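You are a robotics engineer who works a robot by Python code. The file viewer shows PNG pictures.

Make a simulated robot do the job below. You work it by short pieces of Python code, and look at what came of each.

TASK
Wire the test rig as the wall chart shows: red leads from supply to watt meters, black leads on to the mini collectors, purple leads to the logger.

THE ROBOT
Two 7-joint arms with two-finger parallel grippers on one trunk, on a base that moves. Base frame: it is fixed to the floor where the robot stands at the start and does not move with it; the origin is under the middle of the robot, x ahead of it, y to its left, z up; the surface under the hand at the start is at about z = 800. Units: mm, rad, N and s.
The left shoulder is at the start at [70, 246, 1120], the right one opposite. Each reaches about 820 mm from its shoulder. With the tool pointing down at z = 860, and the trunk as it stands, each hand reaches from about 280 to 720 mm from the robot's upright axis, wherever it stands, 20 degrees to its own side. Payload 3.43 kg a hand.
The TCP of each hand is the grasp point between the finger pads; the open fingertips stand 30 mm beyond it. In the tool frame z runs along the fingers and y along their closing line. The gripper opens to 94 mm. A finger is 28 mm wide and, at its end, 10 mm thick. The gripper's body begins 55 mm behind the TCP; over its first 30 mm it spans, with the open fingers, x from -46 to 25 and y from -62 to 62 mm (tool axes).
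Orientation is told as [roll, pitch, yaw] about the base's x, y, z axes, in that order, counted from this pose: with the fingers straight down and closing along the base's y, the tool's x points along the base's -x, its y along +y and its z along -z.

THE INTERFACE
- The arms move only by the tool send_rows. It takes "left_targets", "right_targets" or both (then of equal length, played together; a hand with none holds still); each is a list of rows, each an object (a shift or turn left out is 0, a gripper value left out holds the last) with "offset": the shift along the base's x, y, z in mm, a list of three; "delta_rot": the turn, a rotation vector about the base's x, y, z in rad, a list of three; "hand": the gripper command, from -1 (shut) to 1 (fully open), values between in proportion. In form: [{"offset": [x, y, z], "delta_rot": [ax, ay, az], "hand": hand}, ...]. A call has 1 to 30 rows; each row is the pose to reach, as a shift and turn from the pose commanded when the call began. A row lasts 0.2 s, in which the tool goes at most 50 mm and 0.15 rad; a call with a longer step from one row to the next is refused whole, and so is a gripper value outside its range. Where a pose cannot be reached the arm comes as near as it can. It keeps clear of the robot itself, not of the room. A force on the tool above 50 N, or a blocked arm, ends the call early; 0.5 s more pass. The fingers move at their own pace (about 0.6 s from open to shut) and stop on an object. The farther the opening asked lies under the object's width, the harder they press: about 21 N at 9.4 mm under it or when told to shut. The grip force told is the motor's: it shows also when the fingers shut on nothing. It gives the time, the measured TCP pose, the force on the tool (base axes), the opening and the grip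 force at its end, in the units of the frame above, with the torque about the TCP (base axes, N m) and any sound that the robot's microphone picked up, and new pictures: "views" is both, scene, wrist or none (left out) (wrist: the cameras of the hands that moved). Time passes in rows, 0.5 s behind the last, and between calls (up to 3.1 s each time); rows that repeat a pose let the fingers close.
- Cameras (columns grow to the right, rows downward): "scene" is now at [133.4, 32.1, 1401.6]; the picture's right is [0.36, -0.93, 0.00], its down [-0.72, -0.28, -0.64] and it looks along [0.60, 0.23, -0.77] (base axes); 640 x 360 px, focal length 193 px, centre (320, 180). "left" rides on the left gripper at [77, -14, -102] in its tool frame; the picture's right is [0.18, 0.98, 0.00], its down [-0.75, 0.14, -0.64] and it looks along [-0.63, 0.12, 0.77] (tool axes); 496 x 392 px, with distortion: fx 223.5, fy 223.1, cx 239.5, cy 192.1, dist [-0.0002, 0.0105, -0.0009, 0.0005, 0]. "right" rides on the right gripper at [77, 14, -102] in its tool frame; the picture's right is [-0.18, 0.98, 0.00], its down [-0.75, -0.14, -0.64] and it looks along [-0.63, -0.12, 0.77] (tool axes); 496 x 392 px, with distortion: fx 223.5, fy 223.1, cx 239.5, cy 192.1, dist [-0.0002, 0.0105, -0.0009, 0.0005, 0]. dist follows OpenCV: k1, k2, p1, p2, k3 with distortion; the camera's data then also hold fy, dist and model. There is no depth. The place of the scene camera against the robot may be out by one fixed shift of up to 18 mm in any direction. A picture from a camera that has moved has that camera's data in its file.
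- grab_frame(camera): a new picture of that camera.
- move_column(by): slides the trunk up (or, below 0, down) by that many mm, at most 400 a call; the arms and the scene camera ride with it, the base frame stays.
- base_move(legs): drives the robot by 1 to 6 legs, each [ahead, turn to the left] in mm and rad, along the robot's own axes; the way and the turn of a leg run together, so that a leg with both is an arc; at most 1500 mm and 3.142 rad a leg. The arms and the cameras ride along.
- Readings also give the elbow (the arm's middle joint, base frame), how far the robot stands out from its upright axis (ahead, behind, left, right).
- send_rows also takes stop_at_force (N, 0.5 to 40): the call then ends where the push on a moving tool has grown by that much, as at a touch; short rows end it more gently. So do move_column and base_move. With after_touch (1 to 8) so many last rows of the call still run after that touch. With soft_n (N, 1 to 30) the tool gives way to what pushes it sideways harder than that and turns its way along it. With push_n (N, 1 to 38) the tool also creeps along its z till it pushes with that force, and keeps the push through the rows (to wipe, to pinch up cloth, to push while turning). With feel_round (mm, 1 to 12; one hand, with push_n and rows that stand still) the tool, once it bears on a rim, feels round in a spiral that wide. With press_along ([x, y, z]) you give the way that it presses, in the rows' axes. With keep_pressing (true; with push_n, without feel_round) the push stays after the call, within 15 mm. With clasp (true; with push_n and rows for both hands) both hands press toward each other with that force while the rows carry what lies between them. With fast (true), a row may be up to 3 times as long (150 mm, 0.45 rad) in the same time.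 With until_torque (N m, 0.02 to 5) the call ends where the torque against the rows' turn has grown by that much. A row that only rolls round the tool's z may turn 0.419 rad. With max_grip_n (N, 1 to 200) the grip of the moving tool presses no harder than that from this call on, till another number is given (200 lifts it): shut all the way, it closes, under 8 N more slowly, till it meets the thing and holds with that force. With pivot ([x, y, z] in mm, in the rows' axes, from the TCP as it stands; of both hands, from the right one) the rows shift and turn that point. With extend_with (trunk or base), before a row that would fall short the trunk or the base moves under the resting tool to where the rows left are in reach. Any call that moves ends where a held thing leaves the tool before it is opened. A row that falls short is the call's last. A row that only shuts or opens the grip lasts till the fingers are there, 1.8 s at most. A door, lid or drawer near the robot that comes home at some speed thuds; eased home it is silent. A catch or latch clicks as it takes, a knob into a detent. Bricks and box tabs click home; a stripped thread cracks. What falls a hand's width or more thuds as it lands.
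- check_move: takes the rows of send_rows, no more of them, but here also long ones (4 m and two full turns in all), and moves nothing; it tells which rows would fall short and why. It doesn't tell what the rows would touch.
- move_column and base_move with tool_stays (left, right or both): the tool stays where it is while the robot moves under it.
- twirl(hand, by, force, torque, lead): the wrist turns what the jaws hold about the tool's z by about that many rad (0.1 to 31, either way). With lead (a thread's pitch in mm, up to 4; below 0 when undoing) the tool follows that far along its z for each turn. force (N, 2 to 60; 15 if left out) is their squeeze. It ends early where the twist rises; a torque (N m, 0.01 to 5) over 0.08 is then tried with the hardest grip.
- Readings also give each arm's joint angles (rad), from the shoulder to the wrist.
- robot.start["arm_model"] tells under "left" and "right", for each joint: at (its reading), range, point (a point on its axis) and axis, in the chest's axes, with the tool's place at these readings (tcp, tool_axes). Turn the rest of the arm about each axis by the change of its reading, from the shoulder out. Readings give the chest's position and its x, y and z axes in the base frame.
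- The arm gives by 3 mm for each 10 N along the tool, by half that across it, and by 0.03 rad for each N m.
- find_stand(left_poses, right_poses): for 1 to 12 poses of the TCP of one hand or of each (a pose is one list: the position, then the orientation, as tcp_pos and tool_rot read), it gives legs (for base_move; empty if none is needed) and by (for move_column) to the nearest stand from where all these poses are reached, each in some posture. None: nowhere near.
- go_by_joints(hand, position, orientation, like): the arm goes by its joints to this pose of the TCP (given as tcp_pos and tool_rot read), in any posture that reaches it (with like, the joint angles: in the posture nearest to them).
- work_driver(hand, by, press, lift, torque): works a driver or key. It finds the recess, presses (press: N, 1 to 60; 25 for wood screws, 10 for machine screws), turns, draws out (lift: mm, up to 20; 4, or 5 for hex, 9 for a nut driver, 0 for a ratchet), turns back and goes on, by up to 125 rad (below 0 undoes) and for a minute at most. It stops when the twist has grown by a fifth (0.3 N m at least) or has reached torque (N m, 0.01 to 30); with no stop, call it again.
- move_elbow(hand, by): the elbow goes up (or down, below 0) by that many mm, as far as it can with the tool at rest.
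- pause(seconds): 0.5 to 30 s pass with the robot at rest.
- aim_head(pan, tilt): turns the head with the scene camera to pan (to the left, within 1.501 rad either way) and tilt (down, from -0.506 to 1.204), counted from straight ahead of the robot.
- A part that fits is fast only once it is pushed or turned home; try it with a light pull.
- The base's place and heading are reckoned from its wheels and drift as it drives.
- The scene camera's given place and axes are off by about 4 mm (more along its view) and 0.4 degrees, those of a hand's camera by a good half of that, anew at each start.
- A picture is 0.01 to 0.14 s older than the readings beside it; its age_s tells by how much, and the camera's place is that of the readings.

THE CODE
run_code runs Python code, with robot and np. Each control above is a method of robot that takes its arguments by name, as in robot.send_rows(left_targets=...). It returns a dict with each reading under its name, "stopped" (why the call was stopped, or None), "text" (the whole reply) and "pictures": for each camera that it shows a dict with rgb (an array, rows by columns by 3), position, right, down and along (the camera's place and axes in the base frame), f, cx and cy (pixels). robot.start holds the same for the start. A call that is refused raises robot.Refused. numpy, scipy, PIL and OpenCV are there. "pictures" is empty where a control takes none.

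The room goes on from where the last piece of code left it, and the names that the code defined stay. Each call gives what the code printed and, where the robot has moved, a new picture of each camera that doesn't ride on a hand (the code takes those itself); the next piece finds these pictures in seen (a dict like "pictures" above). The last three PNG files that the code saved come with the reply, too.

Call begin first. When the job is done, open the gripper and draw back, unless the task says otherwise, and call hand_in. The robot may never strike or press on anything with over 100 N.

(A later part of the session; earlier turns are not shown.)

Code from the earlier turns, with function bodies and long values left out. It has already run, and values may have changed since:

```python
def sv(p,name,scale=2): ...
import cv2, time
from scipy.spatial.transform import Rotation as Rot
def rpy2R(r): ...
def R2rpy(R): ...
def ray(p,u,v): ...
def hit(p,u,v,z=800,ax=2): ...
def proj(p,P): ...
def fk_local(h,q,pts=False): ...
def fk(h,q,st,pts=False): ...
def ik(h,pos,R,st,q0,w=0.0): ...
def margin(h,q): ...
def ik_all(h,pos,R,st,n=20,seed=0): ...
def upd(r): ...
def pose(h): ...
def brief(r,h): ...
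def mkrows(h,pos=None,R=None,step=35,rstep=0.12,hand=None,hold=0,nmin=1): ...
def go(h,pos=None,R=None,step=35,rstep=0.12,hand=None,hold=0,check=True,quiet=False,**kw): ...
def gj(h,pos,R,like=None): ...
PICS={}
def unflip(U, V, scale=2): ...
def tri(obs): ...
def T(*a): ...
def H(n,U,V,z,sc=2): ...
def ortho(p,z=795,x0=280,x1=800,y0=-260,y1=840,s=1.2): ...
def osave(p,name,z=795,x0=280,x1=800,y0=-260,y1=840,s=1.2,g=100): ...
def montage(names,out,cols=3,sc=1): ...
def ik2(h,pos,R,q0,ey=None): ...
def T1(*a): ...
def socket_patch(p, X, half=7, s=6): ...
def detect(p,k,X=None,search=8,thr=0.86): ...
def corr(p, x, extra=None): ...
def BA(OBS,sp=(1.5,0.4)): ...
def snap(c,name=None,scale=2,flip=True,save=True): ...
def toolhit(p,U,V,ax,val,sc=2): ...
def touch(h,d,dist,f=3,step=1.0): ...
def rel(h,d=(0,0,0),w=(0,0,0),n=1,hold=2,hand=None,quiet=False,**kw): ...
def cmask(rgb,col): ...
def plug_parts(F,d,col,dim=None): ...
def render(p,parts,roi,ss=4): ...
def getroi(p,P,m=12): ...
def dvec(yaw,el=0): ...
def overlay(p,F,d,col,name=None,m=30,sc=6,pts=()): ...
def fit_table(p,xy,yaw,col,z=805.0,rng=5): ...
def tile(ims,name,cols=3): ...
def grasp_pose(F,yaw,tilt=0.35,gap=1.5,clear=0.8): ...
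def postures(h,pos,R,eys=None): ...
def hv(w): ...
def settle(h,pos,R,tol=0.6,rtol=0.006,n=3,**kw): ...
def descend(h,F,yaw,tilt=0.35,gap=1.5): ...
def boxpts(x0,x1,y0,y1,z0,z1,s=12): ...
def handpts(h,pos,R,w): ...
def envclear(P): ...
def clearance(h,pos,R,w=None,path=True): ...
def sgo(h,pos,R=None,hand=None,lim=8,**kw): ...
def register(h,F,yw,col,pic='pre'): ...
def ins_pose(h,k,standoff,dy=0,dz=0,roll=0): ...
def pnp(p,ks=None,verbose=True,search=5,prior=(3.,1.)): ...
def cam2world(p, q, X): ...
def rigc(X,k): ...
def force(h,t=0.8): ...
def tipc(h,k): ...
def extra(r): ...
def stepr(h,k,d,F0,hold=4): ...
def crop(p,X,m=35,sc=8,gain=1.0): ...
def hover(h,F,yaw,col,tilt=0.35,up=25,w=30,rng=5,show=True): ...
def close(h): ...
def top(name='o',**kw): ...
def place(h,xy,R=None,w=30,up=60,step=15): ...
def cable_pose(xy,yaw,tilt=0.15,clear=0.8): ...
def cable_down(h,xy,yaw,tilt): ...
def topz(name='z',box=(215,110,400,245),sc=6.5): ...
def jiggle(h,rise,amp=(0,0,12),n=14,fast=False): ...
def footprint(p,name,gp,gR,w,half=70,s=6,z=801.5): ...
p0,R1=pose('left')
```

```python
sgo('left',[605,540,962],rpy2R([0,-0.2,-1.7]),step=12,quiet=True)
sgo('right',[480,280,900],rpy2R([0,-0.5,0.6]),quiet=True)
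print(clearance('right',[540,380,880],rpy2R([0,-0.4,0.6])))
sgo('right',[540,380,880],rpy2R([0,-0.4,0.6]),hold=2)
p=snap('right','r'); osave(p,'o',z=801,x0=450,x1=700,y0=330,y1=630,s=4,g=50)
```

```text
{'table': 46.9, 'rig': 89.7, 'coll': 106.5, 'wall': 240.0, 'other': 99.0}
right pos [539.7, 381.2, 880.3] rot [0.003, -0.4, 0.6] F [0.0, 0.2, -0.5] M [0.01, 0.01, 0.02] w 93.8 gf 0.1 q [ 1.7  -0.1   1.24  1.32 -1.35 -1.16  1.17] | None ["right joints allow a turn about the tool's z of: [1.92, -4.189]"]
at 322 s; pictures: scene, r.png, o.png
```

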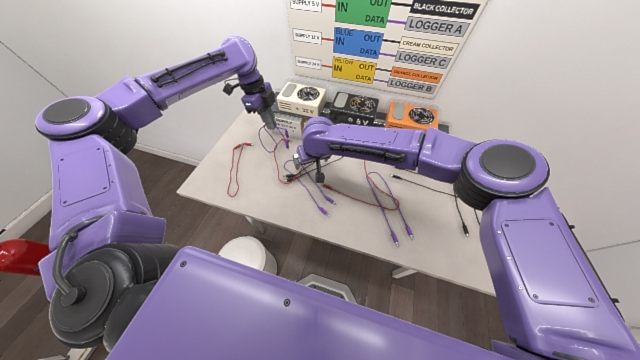

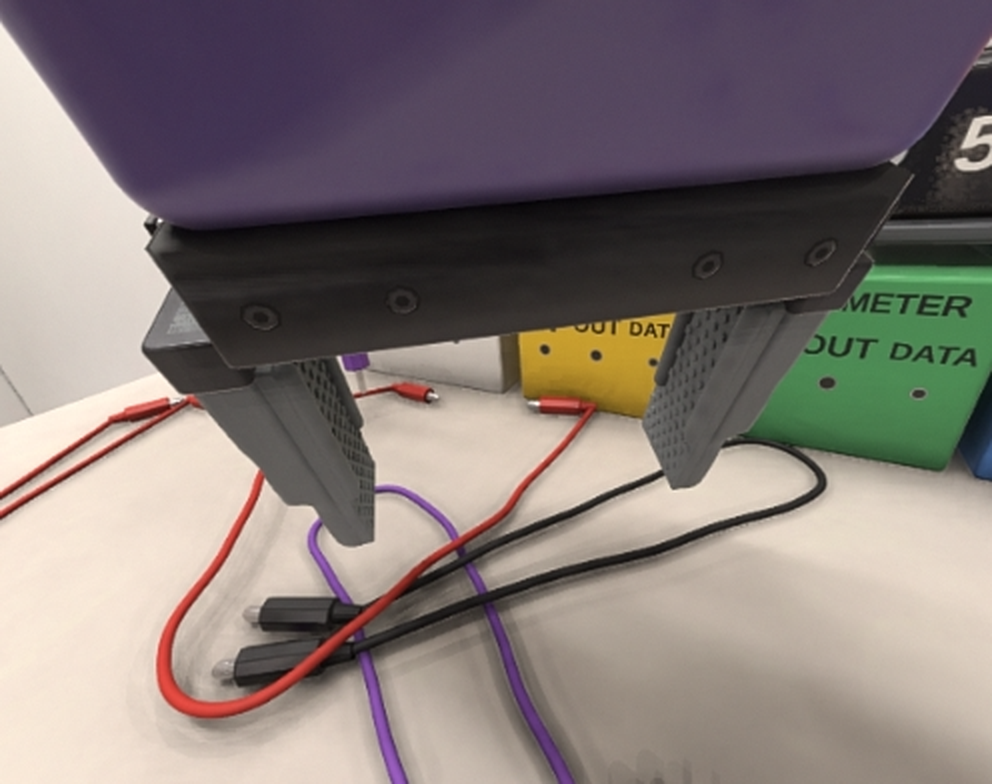

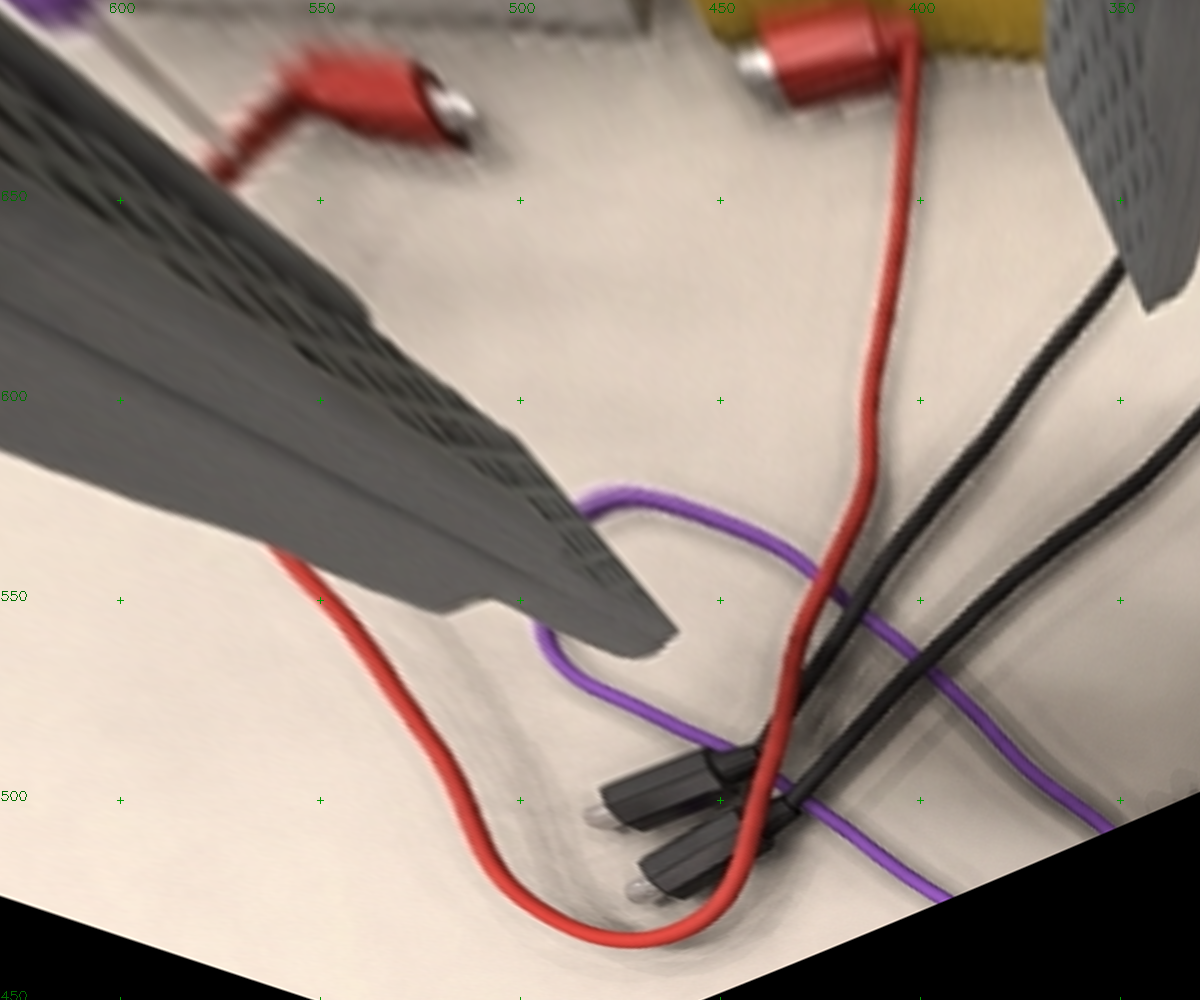

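```python
PICS['r0']=PICS['r']
gp,gR=cable_pose((511,507),0.55,0.4)
print(clearance('right',gp+[0,0,40],gR,36))
sgo('right',[500,440,885],gR,hand=hv(36),quiet=True)
sgo('right',gp+[0,0,40],gR,hold=2)
p=snap('right','hov'); footprint(p,'o',gp,gR,36)
```

```text
{'table': 40.8, 'rig': 105.5, 'coll': 117.2, 'wall': 250.0, 'other': 55.0}
Traceback (most recent call last):
  File "code55", line 6, in <module>
    sgo('right',gp+[0,0,40],gR,hold=2)
    ~~~^^^^^^^^^^^^^^^^^^^^^^^^^^^^^^^
  File "code26", line 29, in sgo
    return go(h,pos,R,hand=hand,**kw)
  File "code4", line 29, in go
    if 'short' in t: raise RuntimeError(t)
                     ^^^^^^^^^^^^^^^^^^^^^
RuntimeError: right hand would fall short: row 2, 3, 4 (row 2: joint 2 at its end (1 is at the shoulder); short by 25.0 mm and 0.0 rad; no clear posture reaches the last pose from here; it does with the tool turned by [0.244, -0.07, 0.07] rad about the base axes; with extend_with the robot looks for a place from which the rows are in reach)
at 324 s; pictures: scene
```

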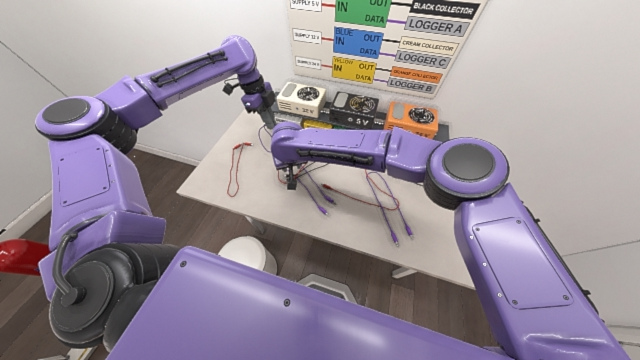

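```python
p=snap('right','r')
def cable_pts(p,col,thr=0.7):
    m=(cmask(p['rgb'],col)>thr); return m
def stereo_cable(pa,pb,col,x0,x1,y0,y1,z0=799,z1=860,s=1.5):
    xs,ys,zs=np.arange(x0,x1,s),np.arange(y0,y1,s),np.arange(z0,z1,s); G=np.stack(np.meshgrid(xs,ys,zs,indexing='ij'),-1).reshape(-1,3); sc=np.ones(len(G))
    for p in(pa,pb):
        m=cv2.GaussianBlur(cmask(p['rgb'],col),(0,0),1.2); c=(G-p['position'])@np.array([p['right'],p['down'],p['along']]).T
        u=np.clip(np.round(c[:,0]/c[:,2]*p['f']+p['cx']).astype(int),0,495); v=np.clip(np.round(c[:,1]/c[:,2]*p['fy']+p['cy']).astype(int),0,391); sc*=m[v,u]
    return G,sc
G,sc=stereo_cable(PICS['r0'],p,'red',450,560,410,560)
for x in(470,480,490,500,510,520,530):
    k=(np.abs(G[:,0]-x)<2)&(G[:,1]>470)&(sc>0.55)
    k2=(np.abs(G[:,0]-x)<2)&(G[:,1]<=470)&(sc>0.55)
    print(x,G[k].mean(0) if k.any() else None,G[k].std(0) if k.any() else None,'|',G[k2].mean(0) if k2.any() else None)
```

```text
470 [470.15 482.3  814.65] [0.743 1.749 2.281] | [470.25  447.957 807.341]
480 [480.   491.   814.75] [1.225 1.732 2.38 ] | [479.887 440.425 808.087]
490 [489.706 495.235 814.706] [0.749 1.872 2.474] | [489.76 436.44 808.14]
500 [500.368 498.105 816.684] [0.741 1.675 2.509] | [500.238 433.705 808.787]
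510 [509.94 503.   818.2 ] [1.235 1.587 2.205] | [509.981 432.167 806.889]
520 [519.808 509.    818.5  ] [0.748 1.441 1.951] | [519.796 429.592 806.408]
530 [530.  516.  817.5] [0.707 0.707 0.707] | [530.227 427.773 806.045]
at 324 s; pictures: r.png
```

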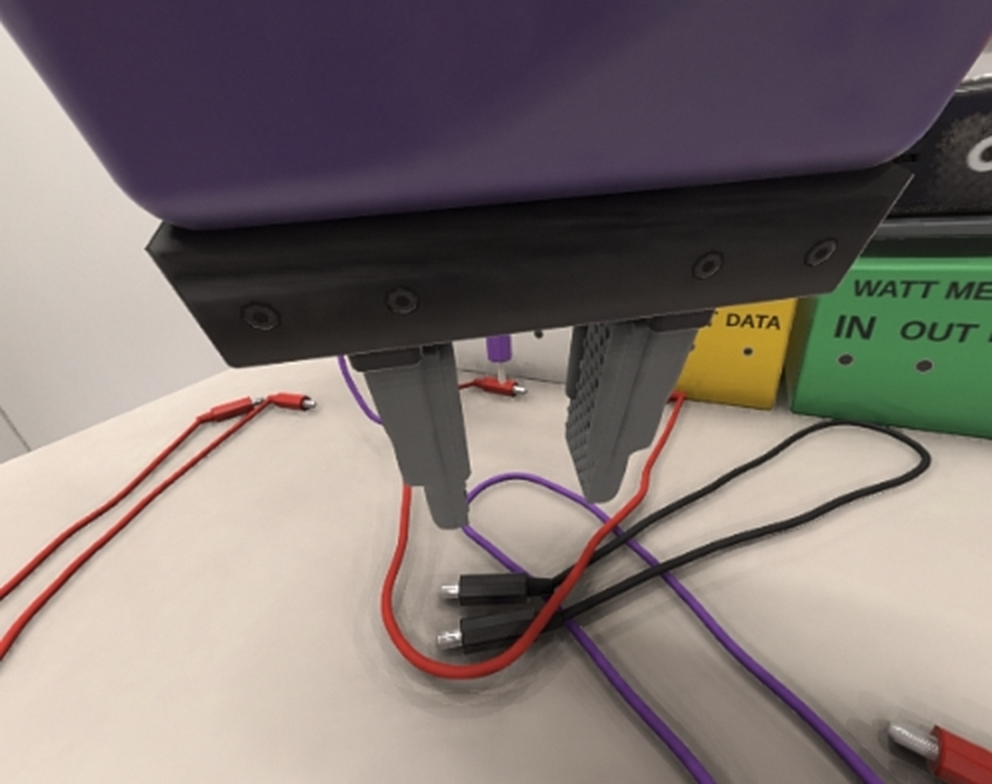

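```python
gR=Rot.from_rotvec([0.27,-0.07,0.07]).as_matrix()@rpy2R([0,-0.4,0.5])
gp=np.array([516,506,819.])-gR@[4,0,24]
print(gp,clearance('right',gp,gR,26))
sgo('right',gp+[0,0,30],gR,hand=hv(26),quiet=True)
sgo('right',gp,gR,step=10,hold=2,stop_at_force=5)
snap('right','r1')
close('right')
```

```text
[509.857 496.735 840.643] {'table': 4.1, 'rig': 136.1, 'coll': 153.1, 'wall': 286.0, 'other': 80.0}
right pos [510.6, 497.6, 839.7] rot [0.24, -0.59, 0.458] F [-0.6, 0.1, 0.6] M [-0.01, 0.0, 0.03] w 26.2 gf 0.0 q [ 1.55 -0.36  1.17  1.09 -1.65 -0.82  1.34] | None ["right joints allow a turn about the tool's z of: [1.745, -4.363]"]
grip 3.0 20.7 [0.0, -0.7, 0.0]
at 329 s; pictures: scene, r1.png
```

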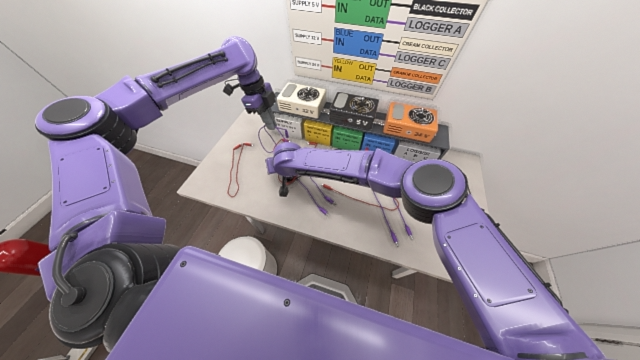

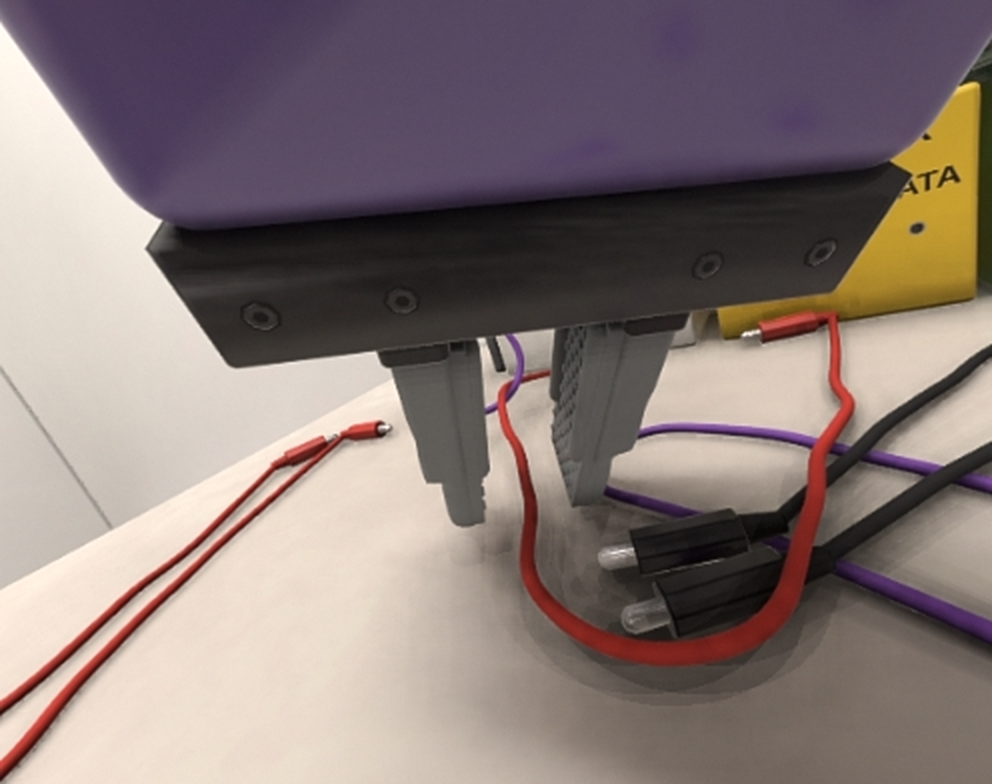

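```python
p0,R1=pose('right')
sgo('right',p0+[-12,-12,35],step=10,quiet=True,stop_at_force=4)
sgo('right',[440,390,900],rpy2R([0.05,-0.45,0.7]),step=10,stop_at_force=4)
sgo('left',[605,600,965],step=10,quiet=True,stop_at_force=4)
sgo('right',[420,330,910],step=10,stop_at_force=4)
snap('right','r'); topz('z',box=(200,100,385,235))
```

```text
right pos [438.8, 390.5, 900.3] rot [0.044, -0.447, 0.699] F [0.1, 0.1, -0.7] M [0.0, 0.01, 0.01] w 3.0 gf 20.9 q [ 1.82 -0.04  1.23  1.71 -1.47 -1.08  1.4 ] | None ["right joints allow a turn about the tool's z of: [1.571, -4.363]"]
right pos [422.3, 329.8, 908.5] rot [0.045, -0.449, 0.7] F [0.7, 0.8, -0.5] M [-0.01, -0.01, 0.01] w 3.0 gf 20.6 q [ 1.89  0.16  1.2   1.96 -1.52 -1.06  1.46] | None ["right joints allow a turn about the tool's z of: [1.571, -4.363]"]
at 342 s; pictures: scene, r.png, z.png
```

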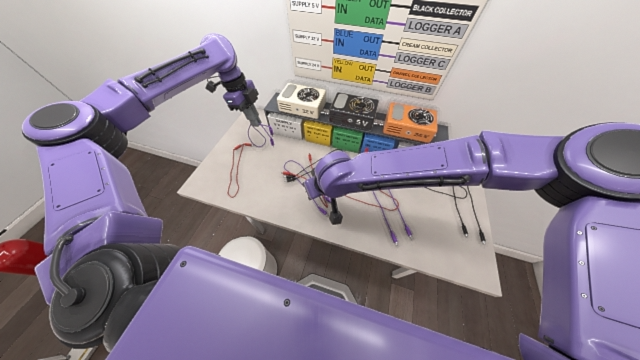

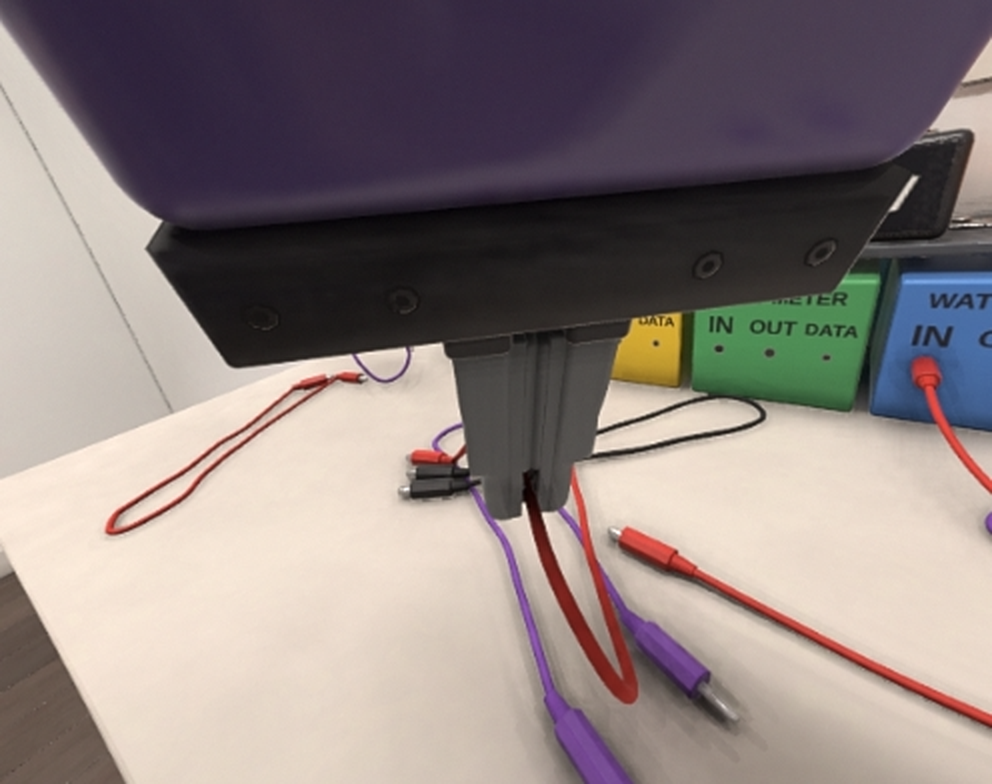

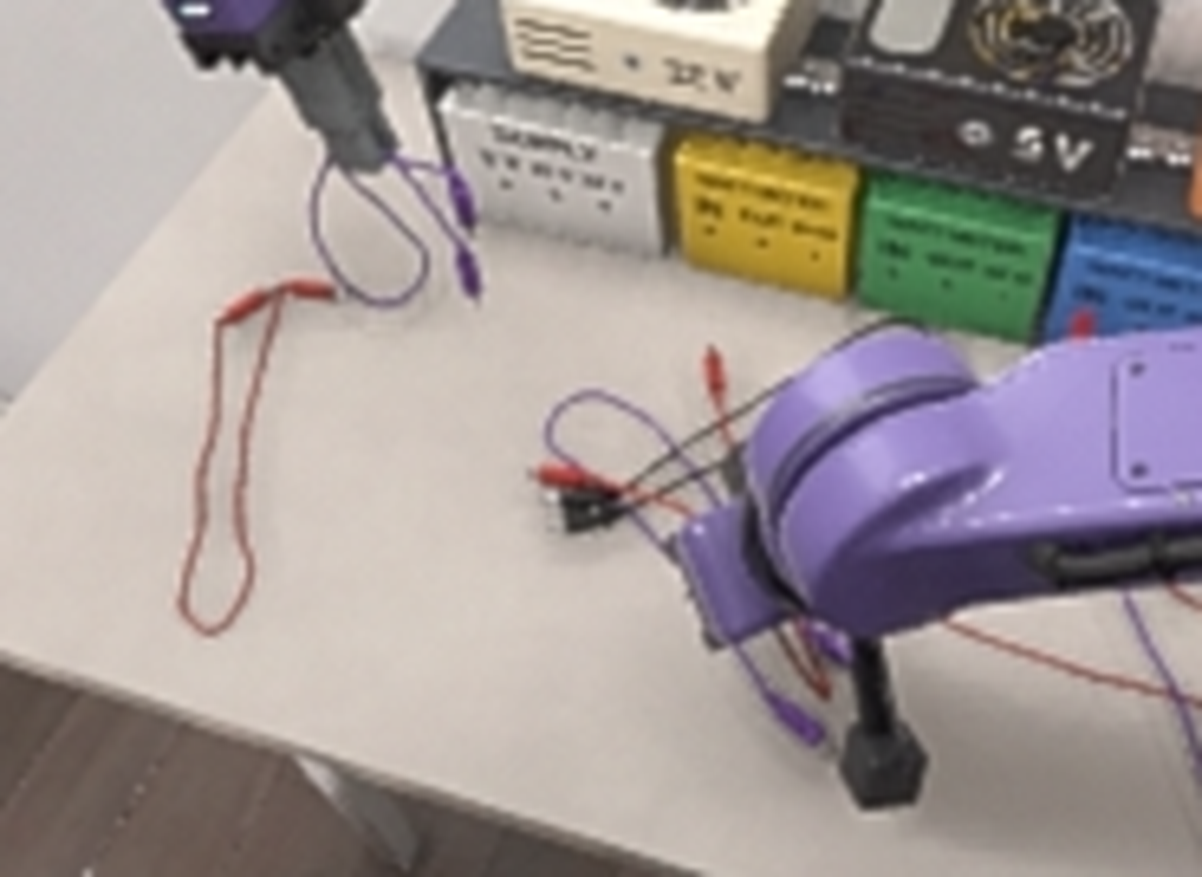

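```python
sgo('right',[450,330,1050],rpy2R([0,-0.3,0.7]),step=15,stop_at_force=4,quiet=True)
sgo('right',[470,290,1190],rpy2R([0,-0.3,0.7]),step=15,quiet=True)
sgo('left',[600,640,1000],rpy2R([0,-0.15,-1.2]),step=15,quiet=True)
sgo('left',[540,750,985],rpy2R([0,-0.1,-0.1]),step=15,quiet=True)
sgo('left',[570,750,925],step=10,quiet=True)
sgo('left',[570,750,880],step=10,quiet=True)
place('left',(550,750),w=26)
sgo('left',[560,700,980],quiet=True)
top()
```

```text
left pos [550.1, 750.5, 892.4] rot [0.001, -0.105, -0.106] F [0.3, -0.8, 0.0] M [-0.01, -0.02, 0.04] w 25.6 gf 0.1 q [ 1.95  1.39  1.02  1.47 -1.03 -1.54  0.45] | None ["left joints allow a turn about the tool's z of: [3.491, -2.443]"]
at 368 s; pictures: scene, o.png
```

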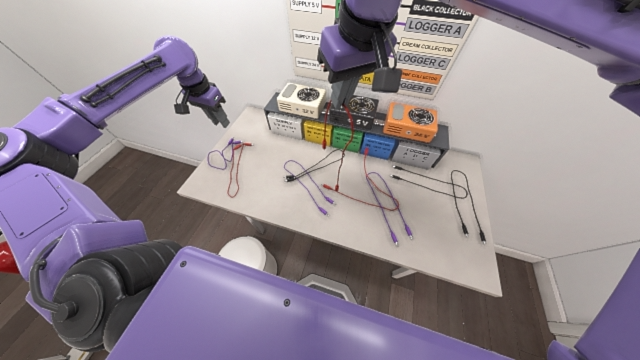

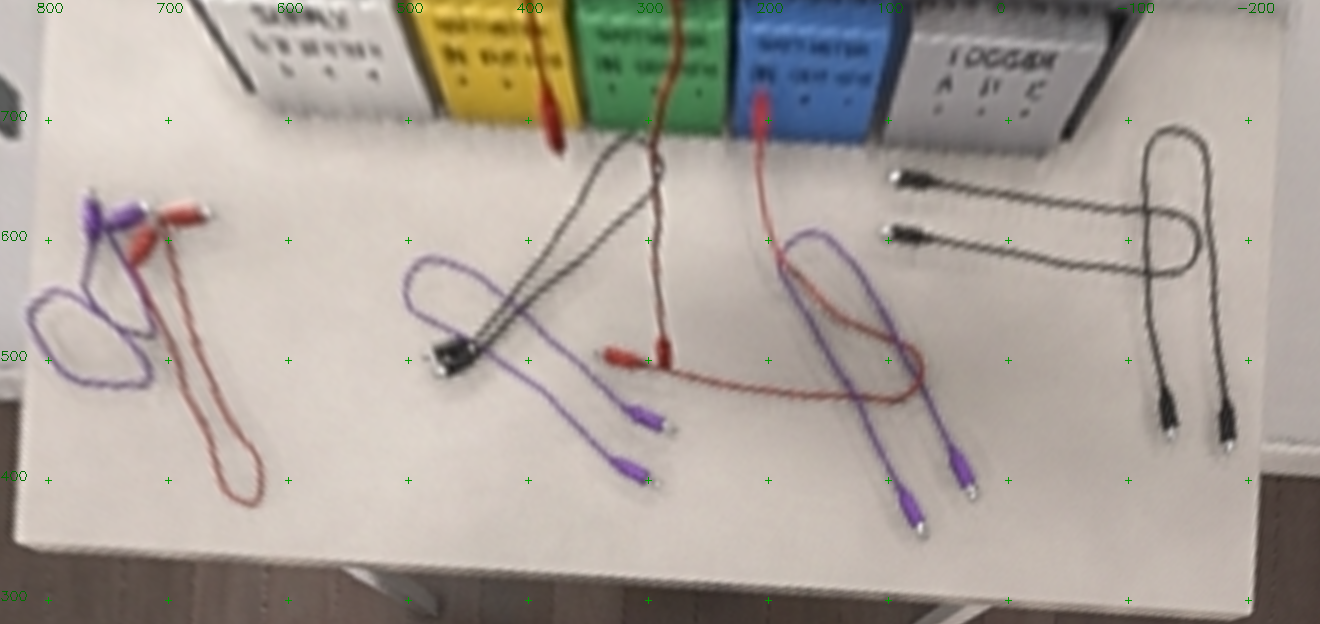

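```python
sgo('right',[480,280,1225],step=15,quiet=True)
sgo('right',[470,-50,1225],rpy2R([0,-0.3,0.3]),step=20,quiet=True)
gp,gR=cable_pose((636,346),-0.65,0.3)
print(clearance('left',gp,gR,26,path=False))
sgo('left',[580,400,930],gR,hand=hv(26),quiet=True)
sgo('left',gp+[0,0,30],gR,hold=2)
p=snap('left','hov',save=False); footprint(p,'o',gp,gR,26)
```

```text
{'table': 0.8, 'rig': 0.0, 'coll': 15.3, 'wall': 148.0, 'other': 397.0}
left pos [631.3, 350.9, 860.6] rot [0.004, -0.298, -0.648] F [-1.2, -0.4, 0.0] M [-0.02, -0.01, 0.03] w 25.6 gf 0.0 q [ 1.68  0.63  1.21  1.52 -1.24 -1.16  0.61] | None ["left joints allow a turn about the tool's z of: [3.665, -3.84]"]
at 377 s; pictures: scene, o.png
```

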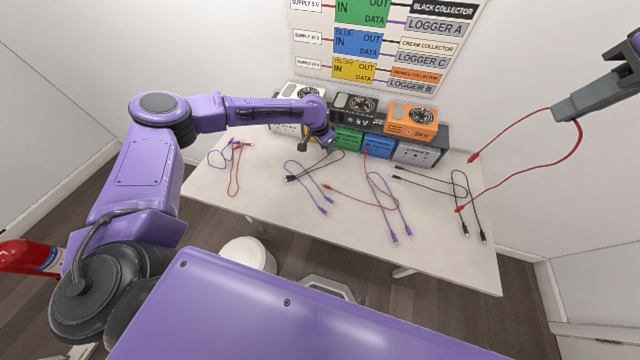

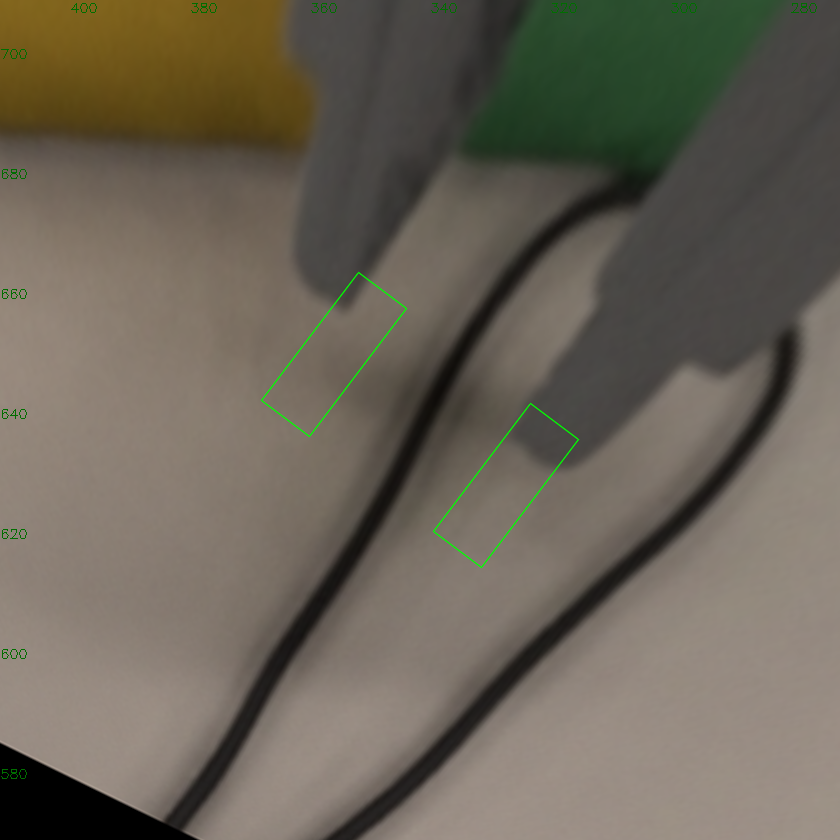

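```python
print(clearance('left',*cable_pose((617,356),-0.62,0.35),26,path=False))
cable_down('left',(617,356),-0.62,0.35); close('left')
p0,R1=pose('left'); sgo('left',p0+[-20,10,60],step=10,quiet=True)
sgo('left',[540,420,1030],step=15,quiet=True,stop_at_force=4)
sgo('left',[510,450,1140],step=15,quiet=True,stop_at_force=4)
topz()
```

```text
{'table': 0.8, 'rig': 22.9, 'coll': 39.9, 'wall': 173.0, 'other': 407.0}
low z 801.0126007902628 [ 0.514 -0.494  0.218]
grip 2.5 21.1 [-0.5, 0.1, 1.0]
at 397 s; pictures: scene, z.png
```

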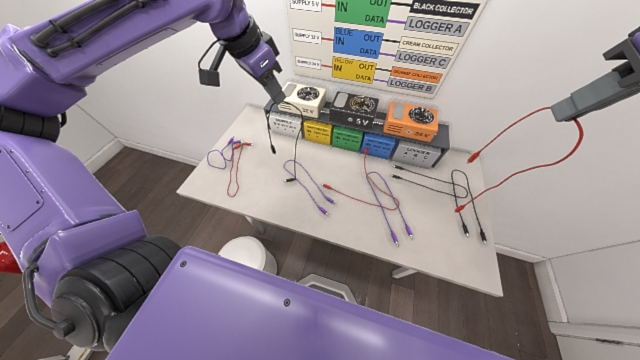

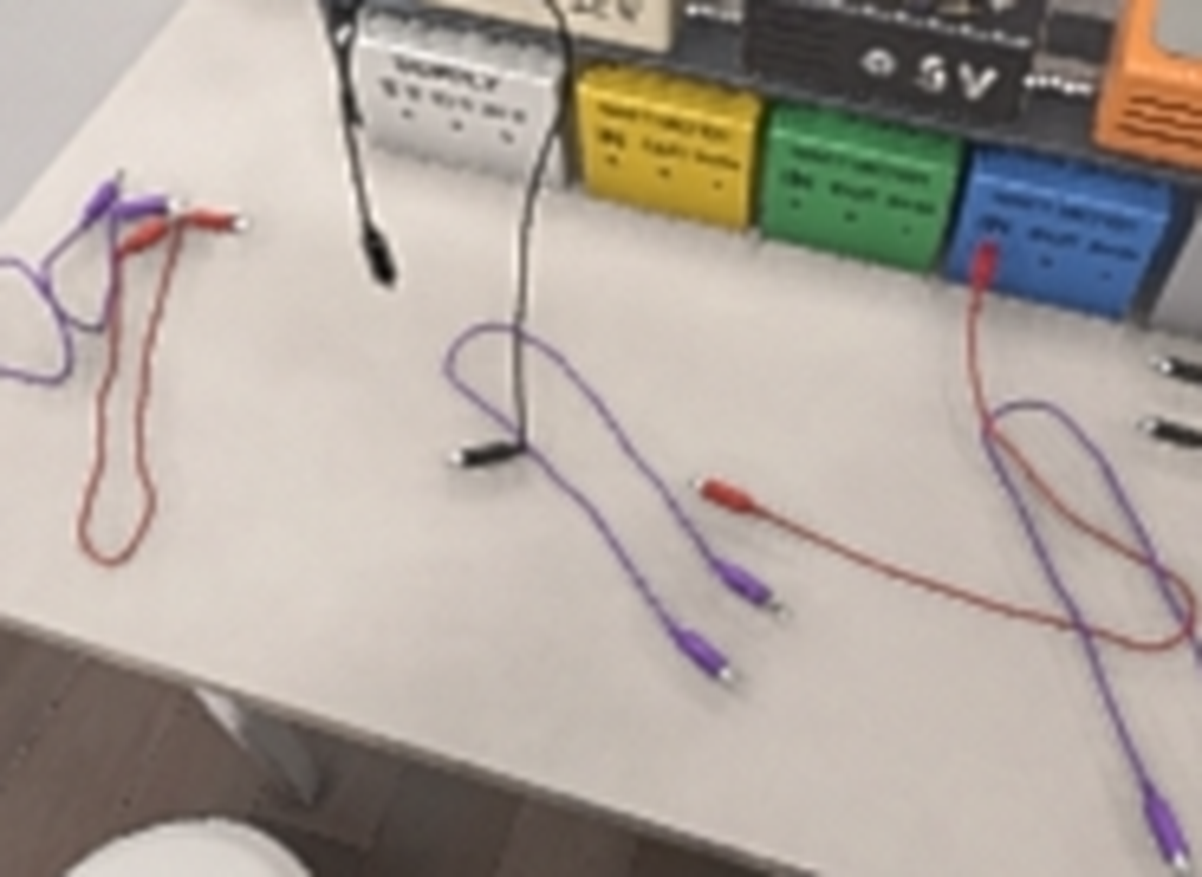

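```python
sgo('left',[500,450,1195],step=15,quiet=True)
sgo('left',[420,350,1195],rpy2R([0,-0.1,-1.7]),step=15,quiet=True)
sgo('left',[405,320,1195],rpy2R([0,-0.0,-2.9]),step=15)
robot.pause(seconds=1.5)
p=snap('scene','z',scale=2)
```

```text
left pos [404.8, 318.7, 1196.6] rot [0.004, -0.002, -2.899] F [-0.6, -0.1, -0.5] M [0.02, -0.01, -0.02] w 2.5 gf 21.0 q [ 2.11  0.63  1.77  1.83 -0.02 -2.48 -0.53] | None ["left joints allow a turn about the tool's z of: [2.793, -4.363]"]
at 406 s; pictures: scene, z.png
```

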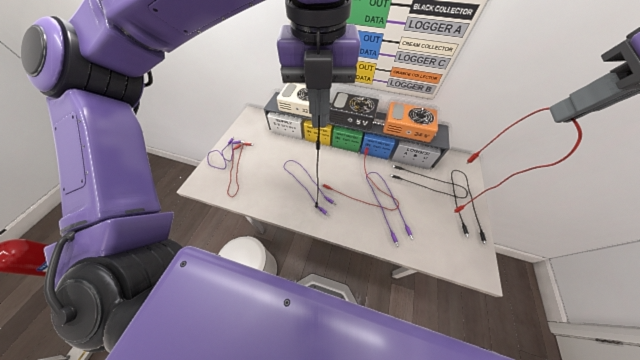

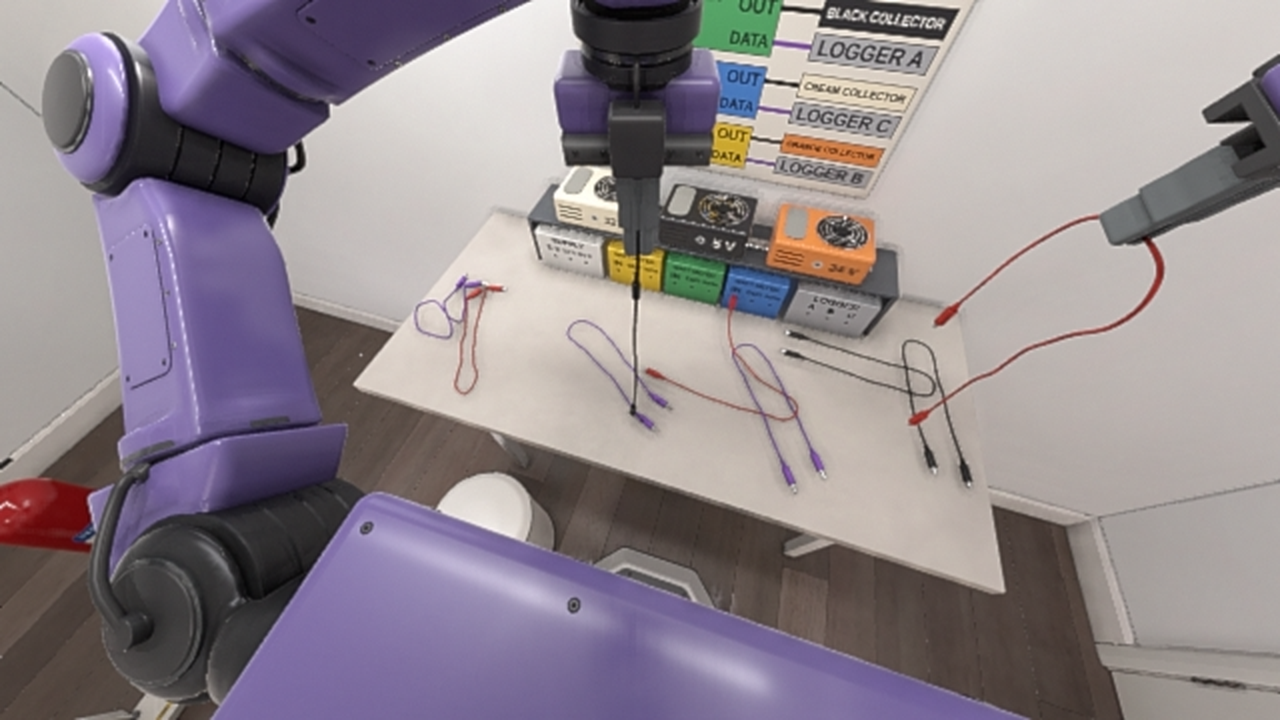

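```python
sgo('left',[378,320,1190],step=12,quiet=True)
for tp in ([378,325,1150],[385,400,1060],[400,490,950],[410,555,870]):
    sgo('left',tp,step=15,quiet=True)
place('left',(420,575),w=24)
sgo('left',[480,600,980],rpy2R([0,-0.1,-1.8]),quiet=True)
top()
```

```text
left pos [419.5, 574.3, 894.2] rot [0.005, 0.006, -2.898] F [-0.7, -0.6, 0.6] M [0.01, -0.02, -0.01] w 23.6 gf 0.0 q [ 1.29  1.58  1.74  2.25 -1.09 -1.78 -1.63] | None ["left joints allow a turn about the tool's z of: [1.222, -4.538]"]
at 424 s; pictures: scene, o.png
```

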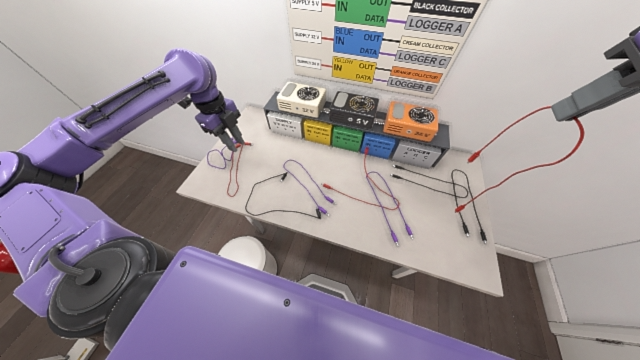

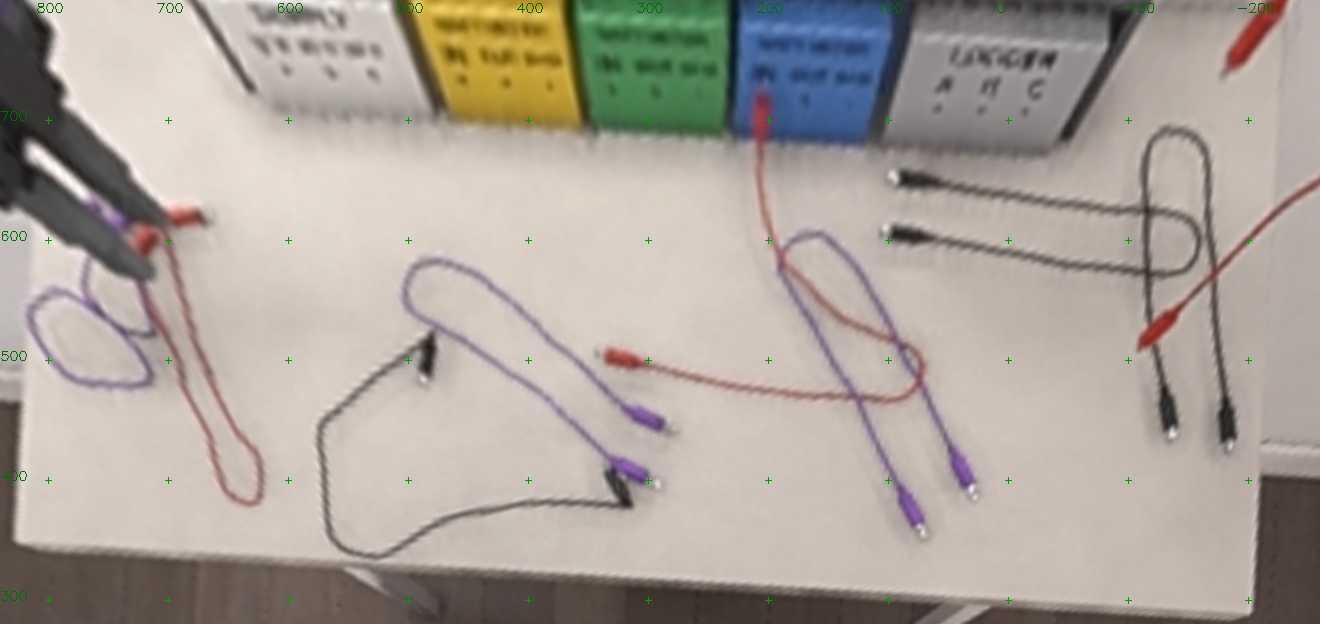

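```python
sgo('right',[560,310,1215],rpy2R([0,-0.3,1.2]),step=18)
robot.pause(seconds=1.5)
p=snap('scene','z',scale=2)
```

```text
right pos [562.9, 312.1, 1214.0] rot [0.0, -0.305, 1.203] F [-0.4, 0.8, -0.2] M [-0.03, -0.03, 0.0] w 3.0 gf 21.4 q [ 2.11 -0.07  1.61  0.81 -0.41 -2.    0.4 ] | None ["right joints allow a turn about the tool's z of: [2.967, -3.84]"]
at 431 s; pictures: scene, z.png
```

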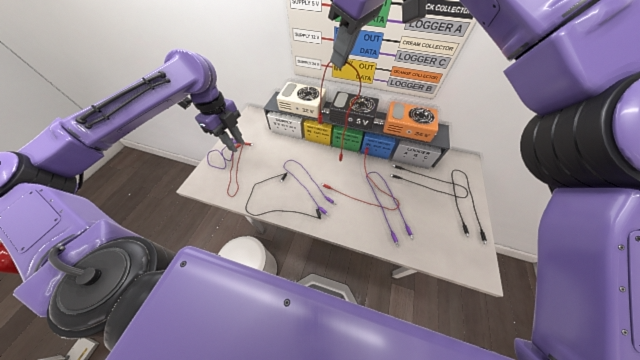

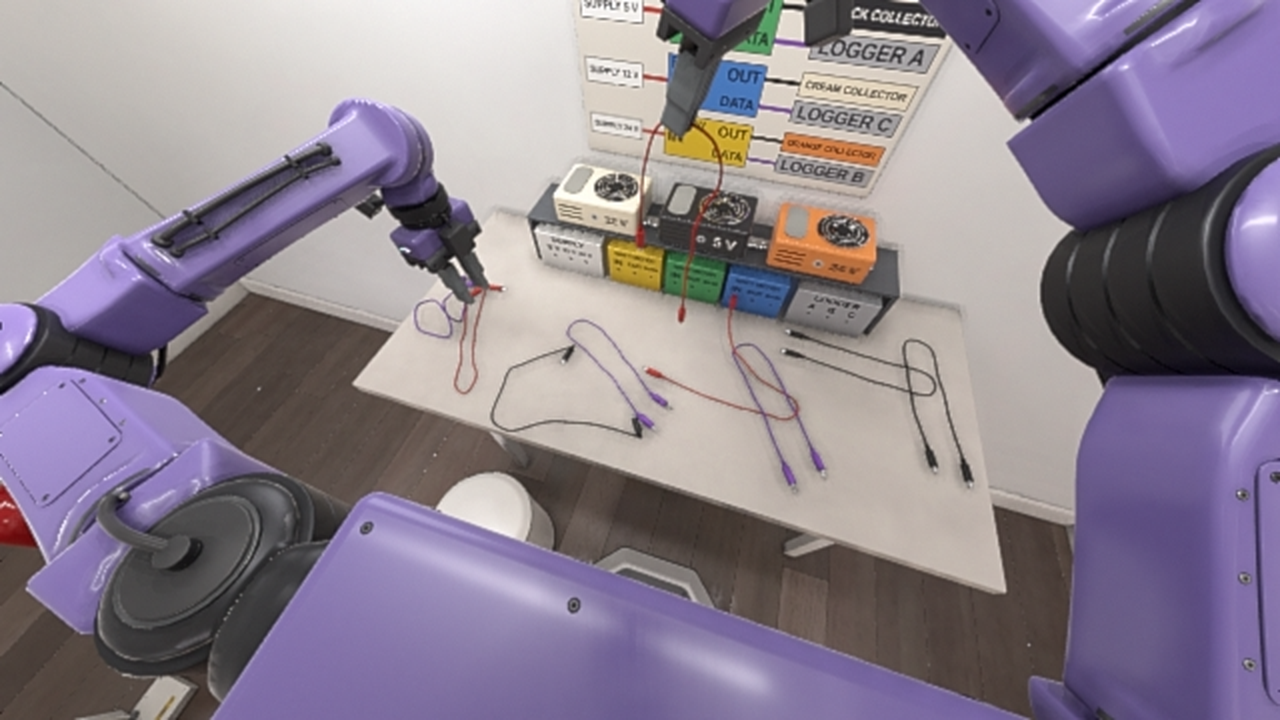

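```python
sgo('right',[600,305,1165],step=12,quiet=True)
for tp in ([570,300,1110],[510,295,1020],[460,290,930],[420,275,870]):
    sgo('right',tp,rpy2R([0,-0.2,1.3]),step=15,quiet=True)
place('right',(395,255),w=24)
sgo('right',[440,80,960],rpy2R([0,-0.3,0.6]),quiet=True)
top()
```

```text
right pos [395.0, 256.7, 893.8] rot [-0.005, -0.196, 1.303] F [0.5, 0.1, -0.9] M [0.02, 0.03, -0.01] w 24.0 gf 0.0 q [ 1.74  0.38  1.31  2.04 -1.2  -1.35  0.68] | None ["right joints allow a turn about the tool's z of: [3.491, -3.84]"]
at 449 s; pictures: scene, o.png
```

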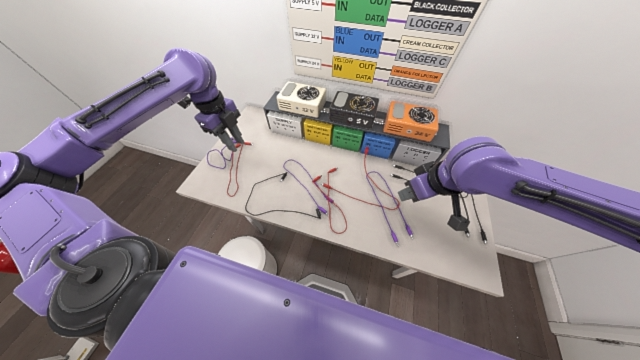

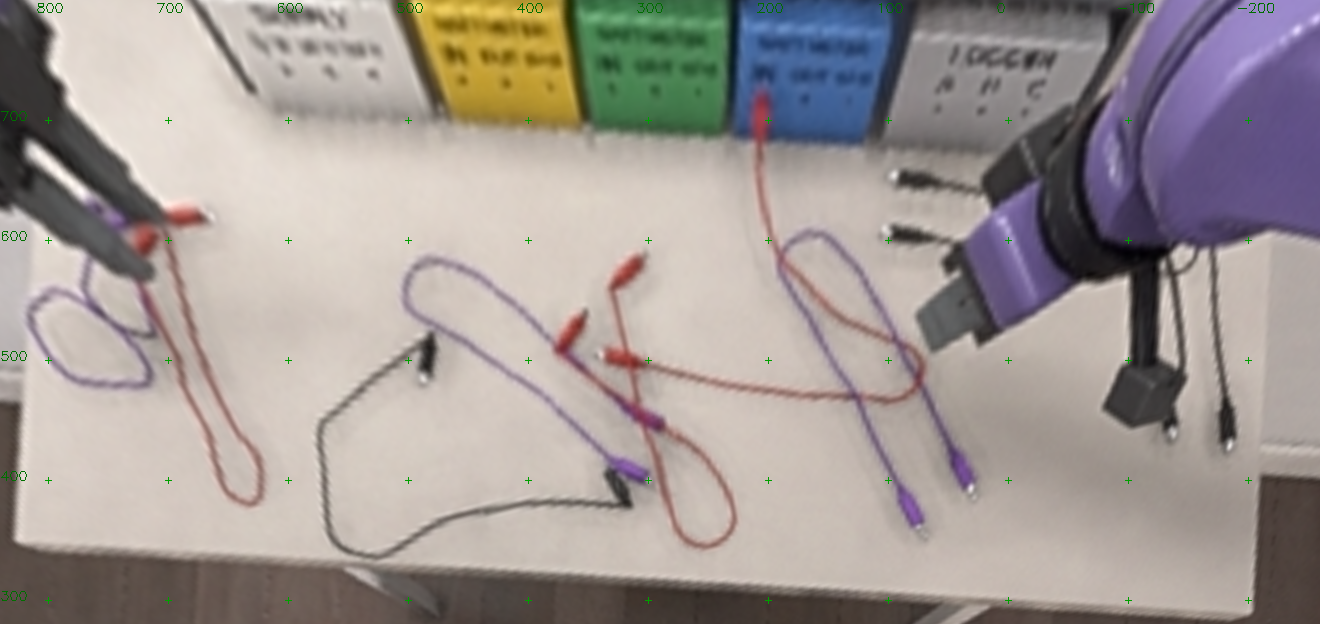

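```python
sgo('left',[540,420,930],rpy2R([0,-0.35,-0.9]),hand=hv(30),quiet=True)
F,yw=hover('left',np.array([574,307,804.]),-0.75,'red',rng=7)
```

```text
left pos [556.5, 324.0, 859.8] rot [0.001, -0.345, -0.748] F [0.5, 0.8, -0.2] M [-0.03, -0.03, 0.0] w 29.5 gf 0.1 q [ 1.31  0.78  1.64  1.84 -1.51 -1.42  0.8 ] | None ["left joints allow a turn about the tool's z of: [3.665, -2.094]"]
fit [572.935 299.046 804.   ] -0.779 0.96
at 453 s; pictures: scene, hov.png, fit.png
```

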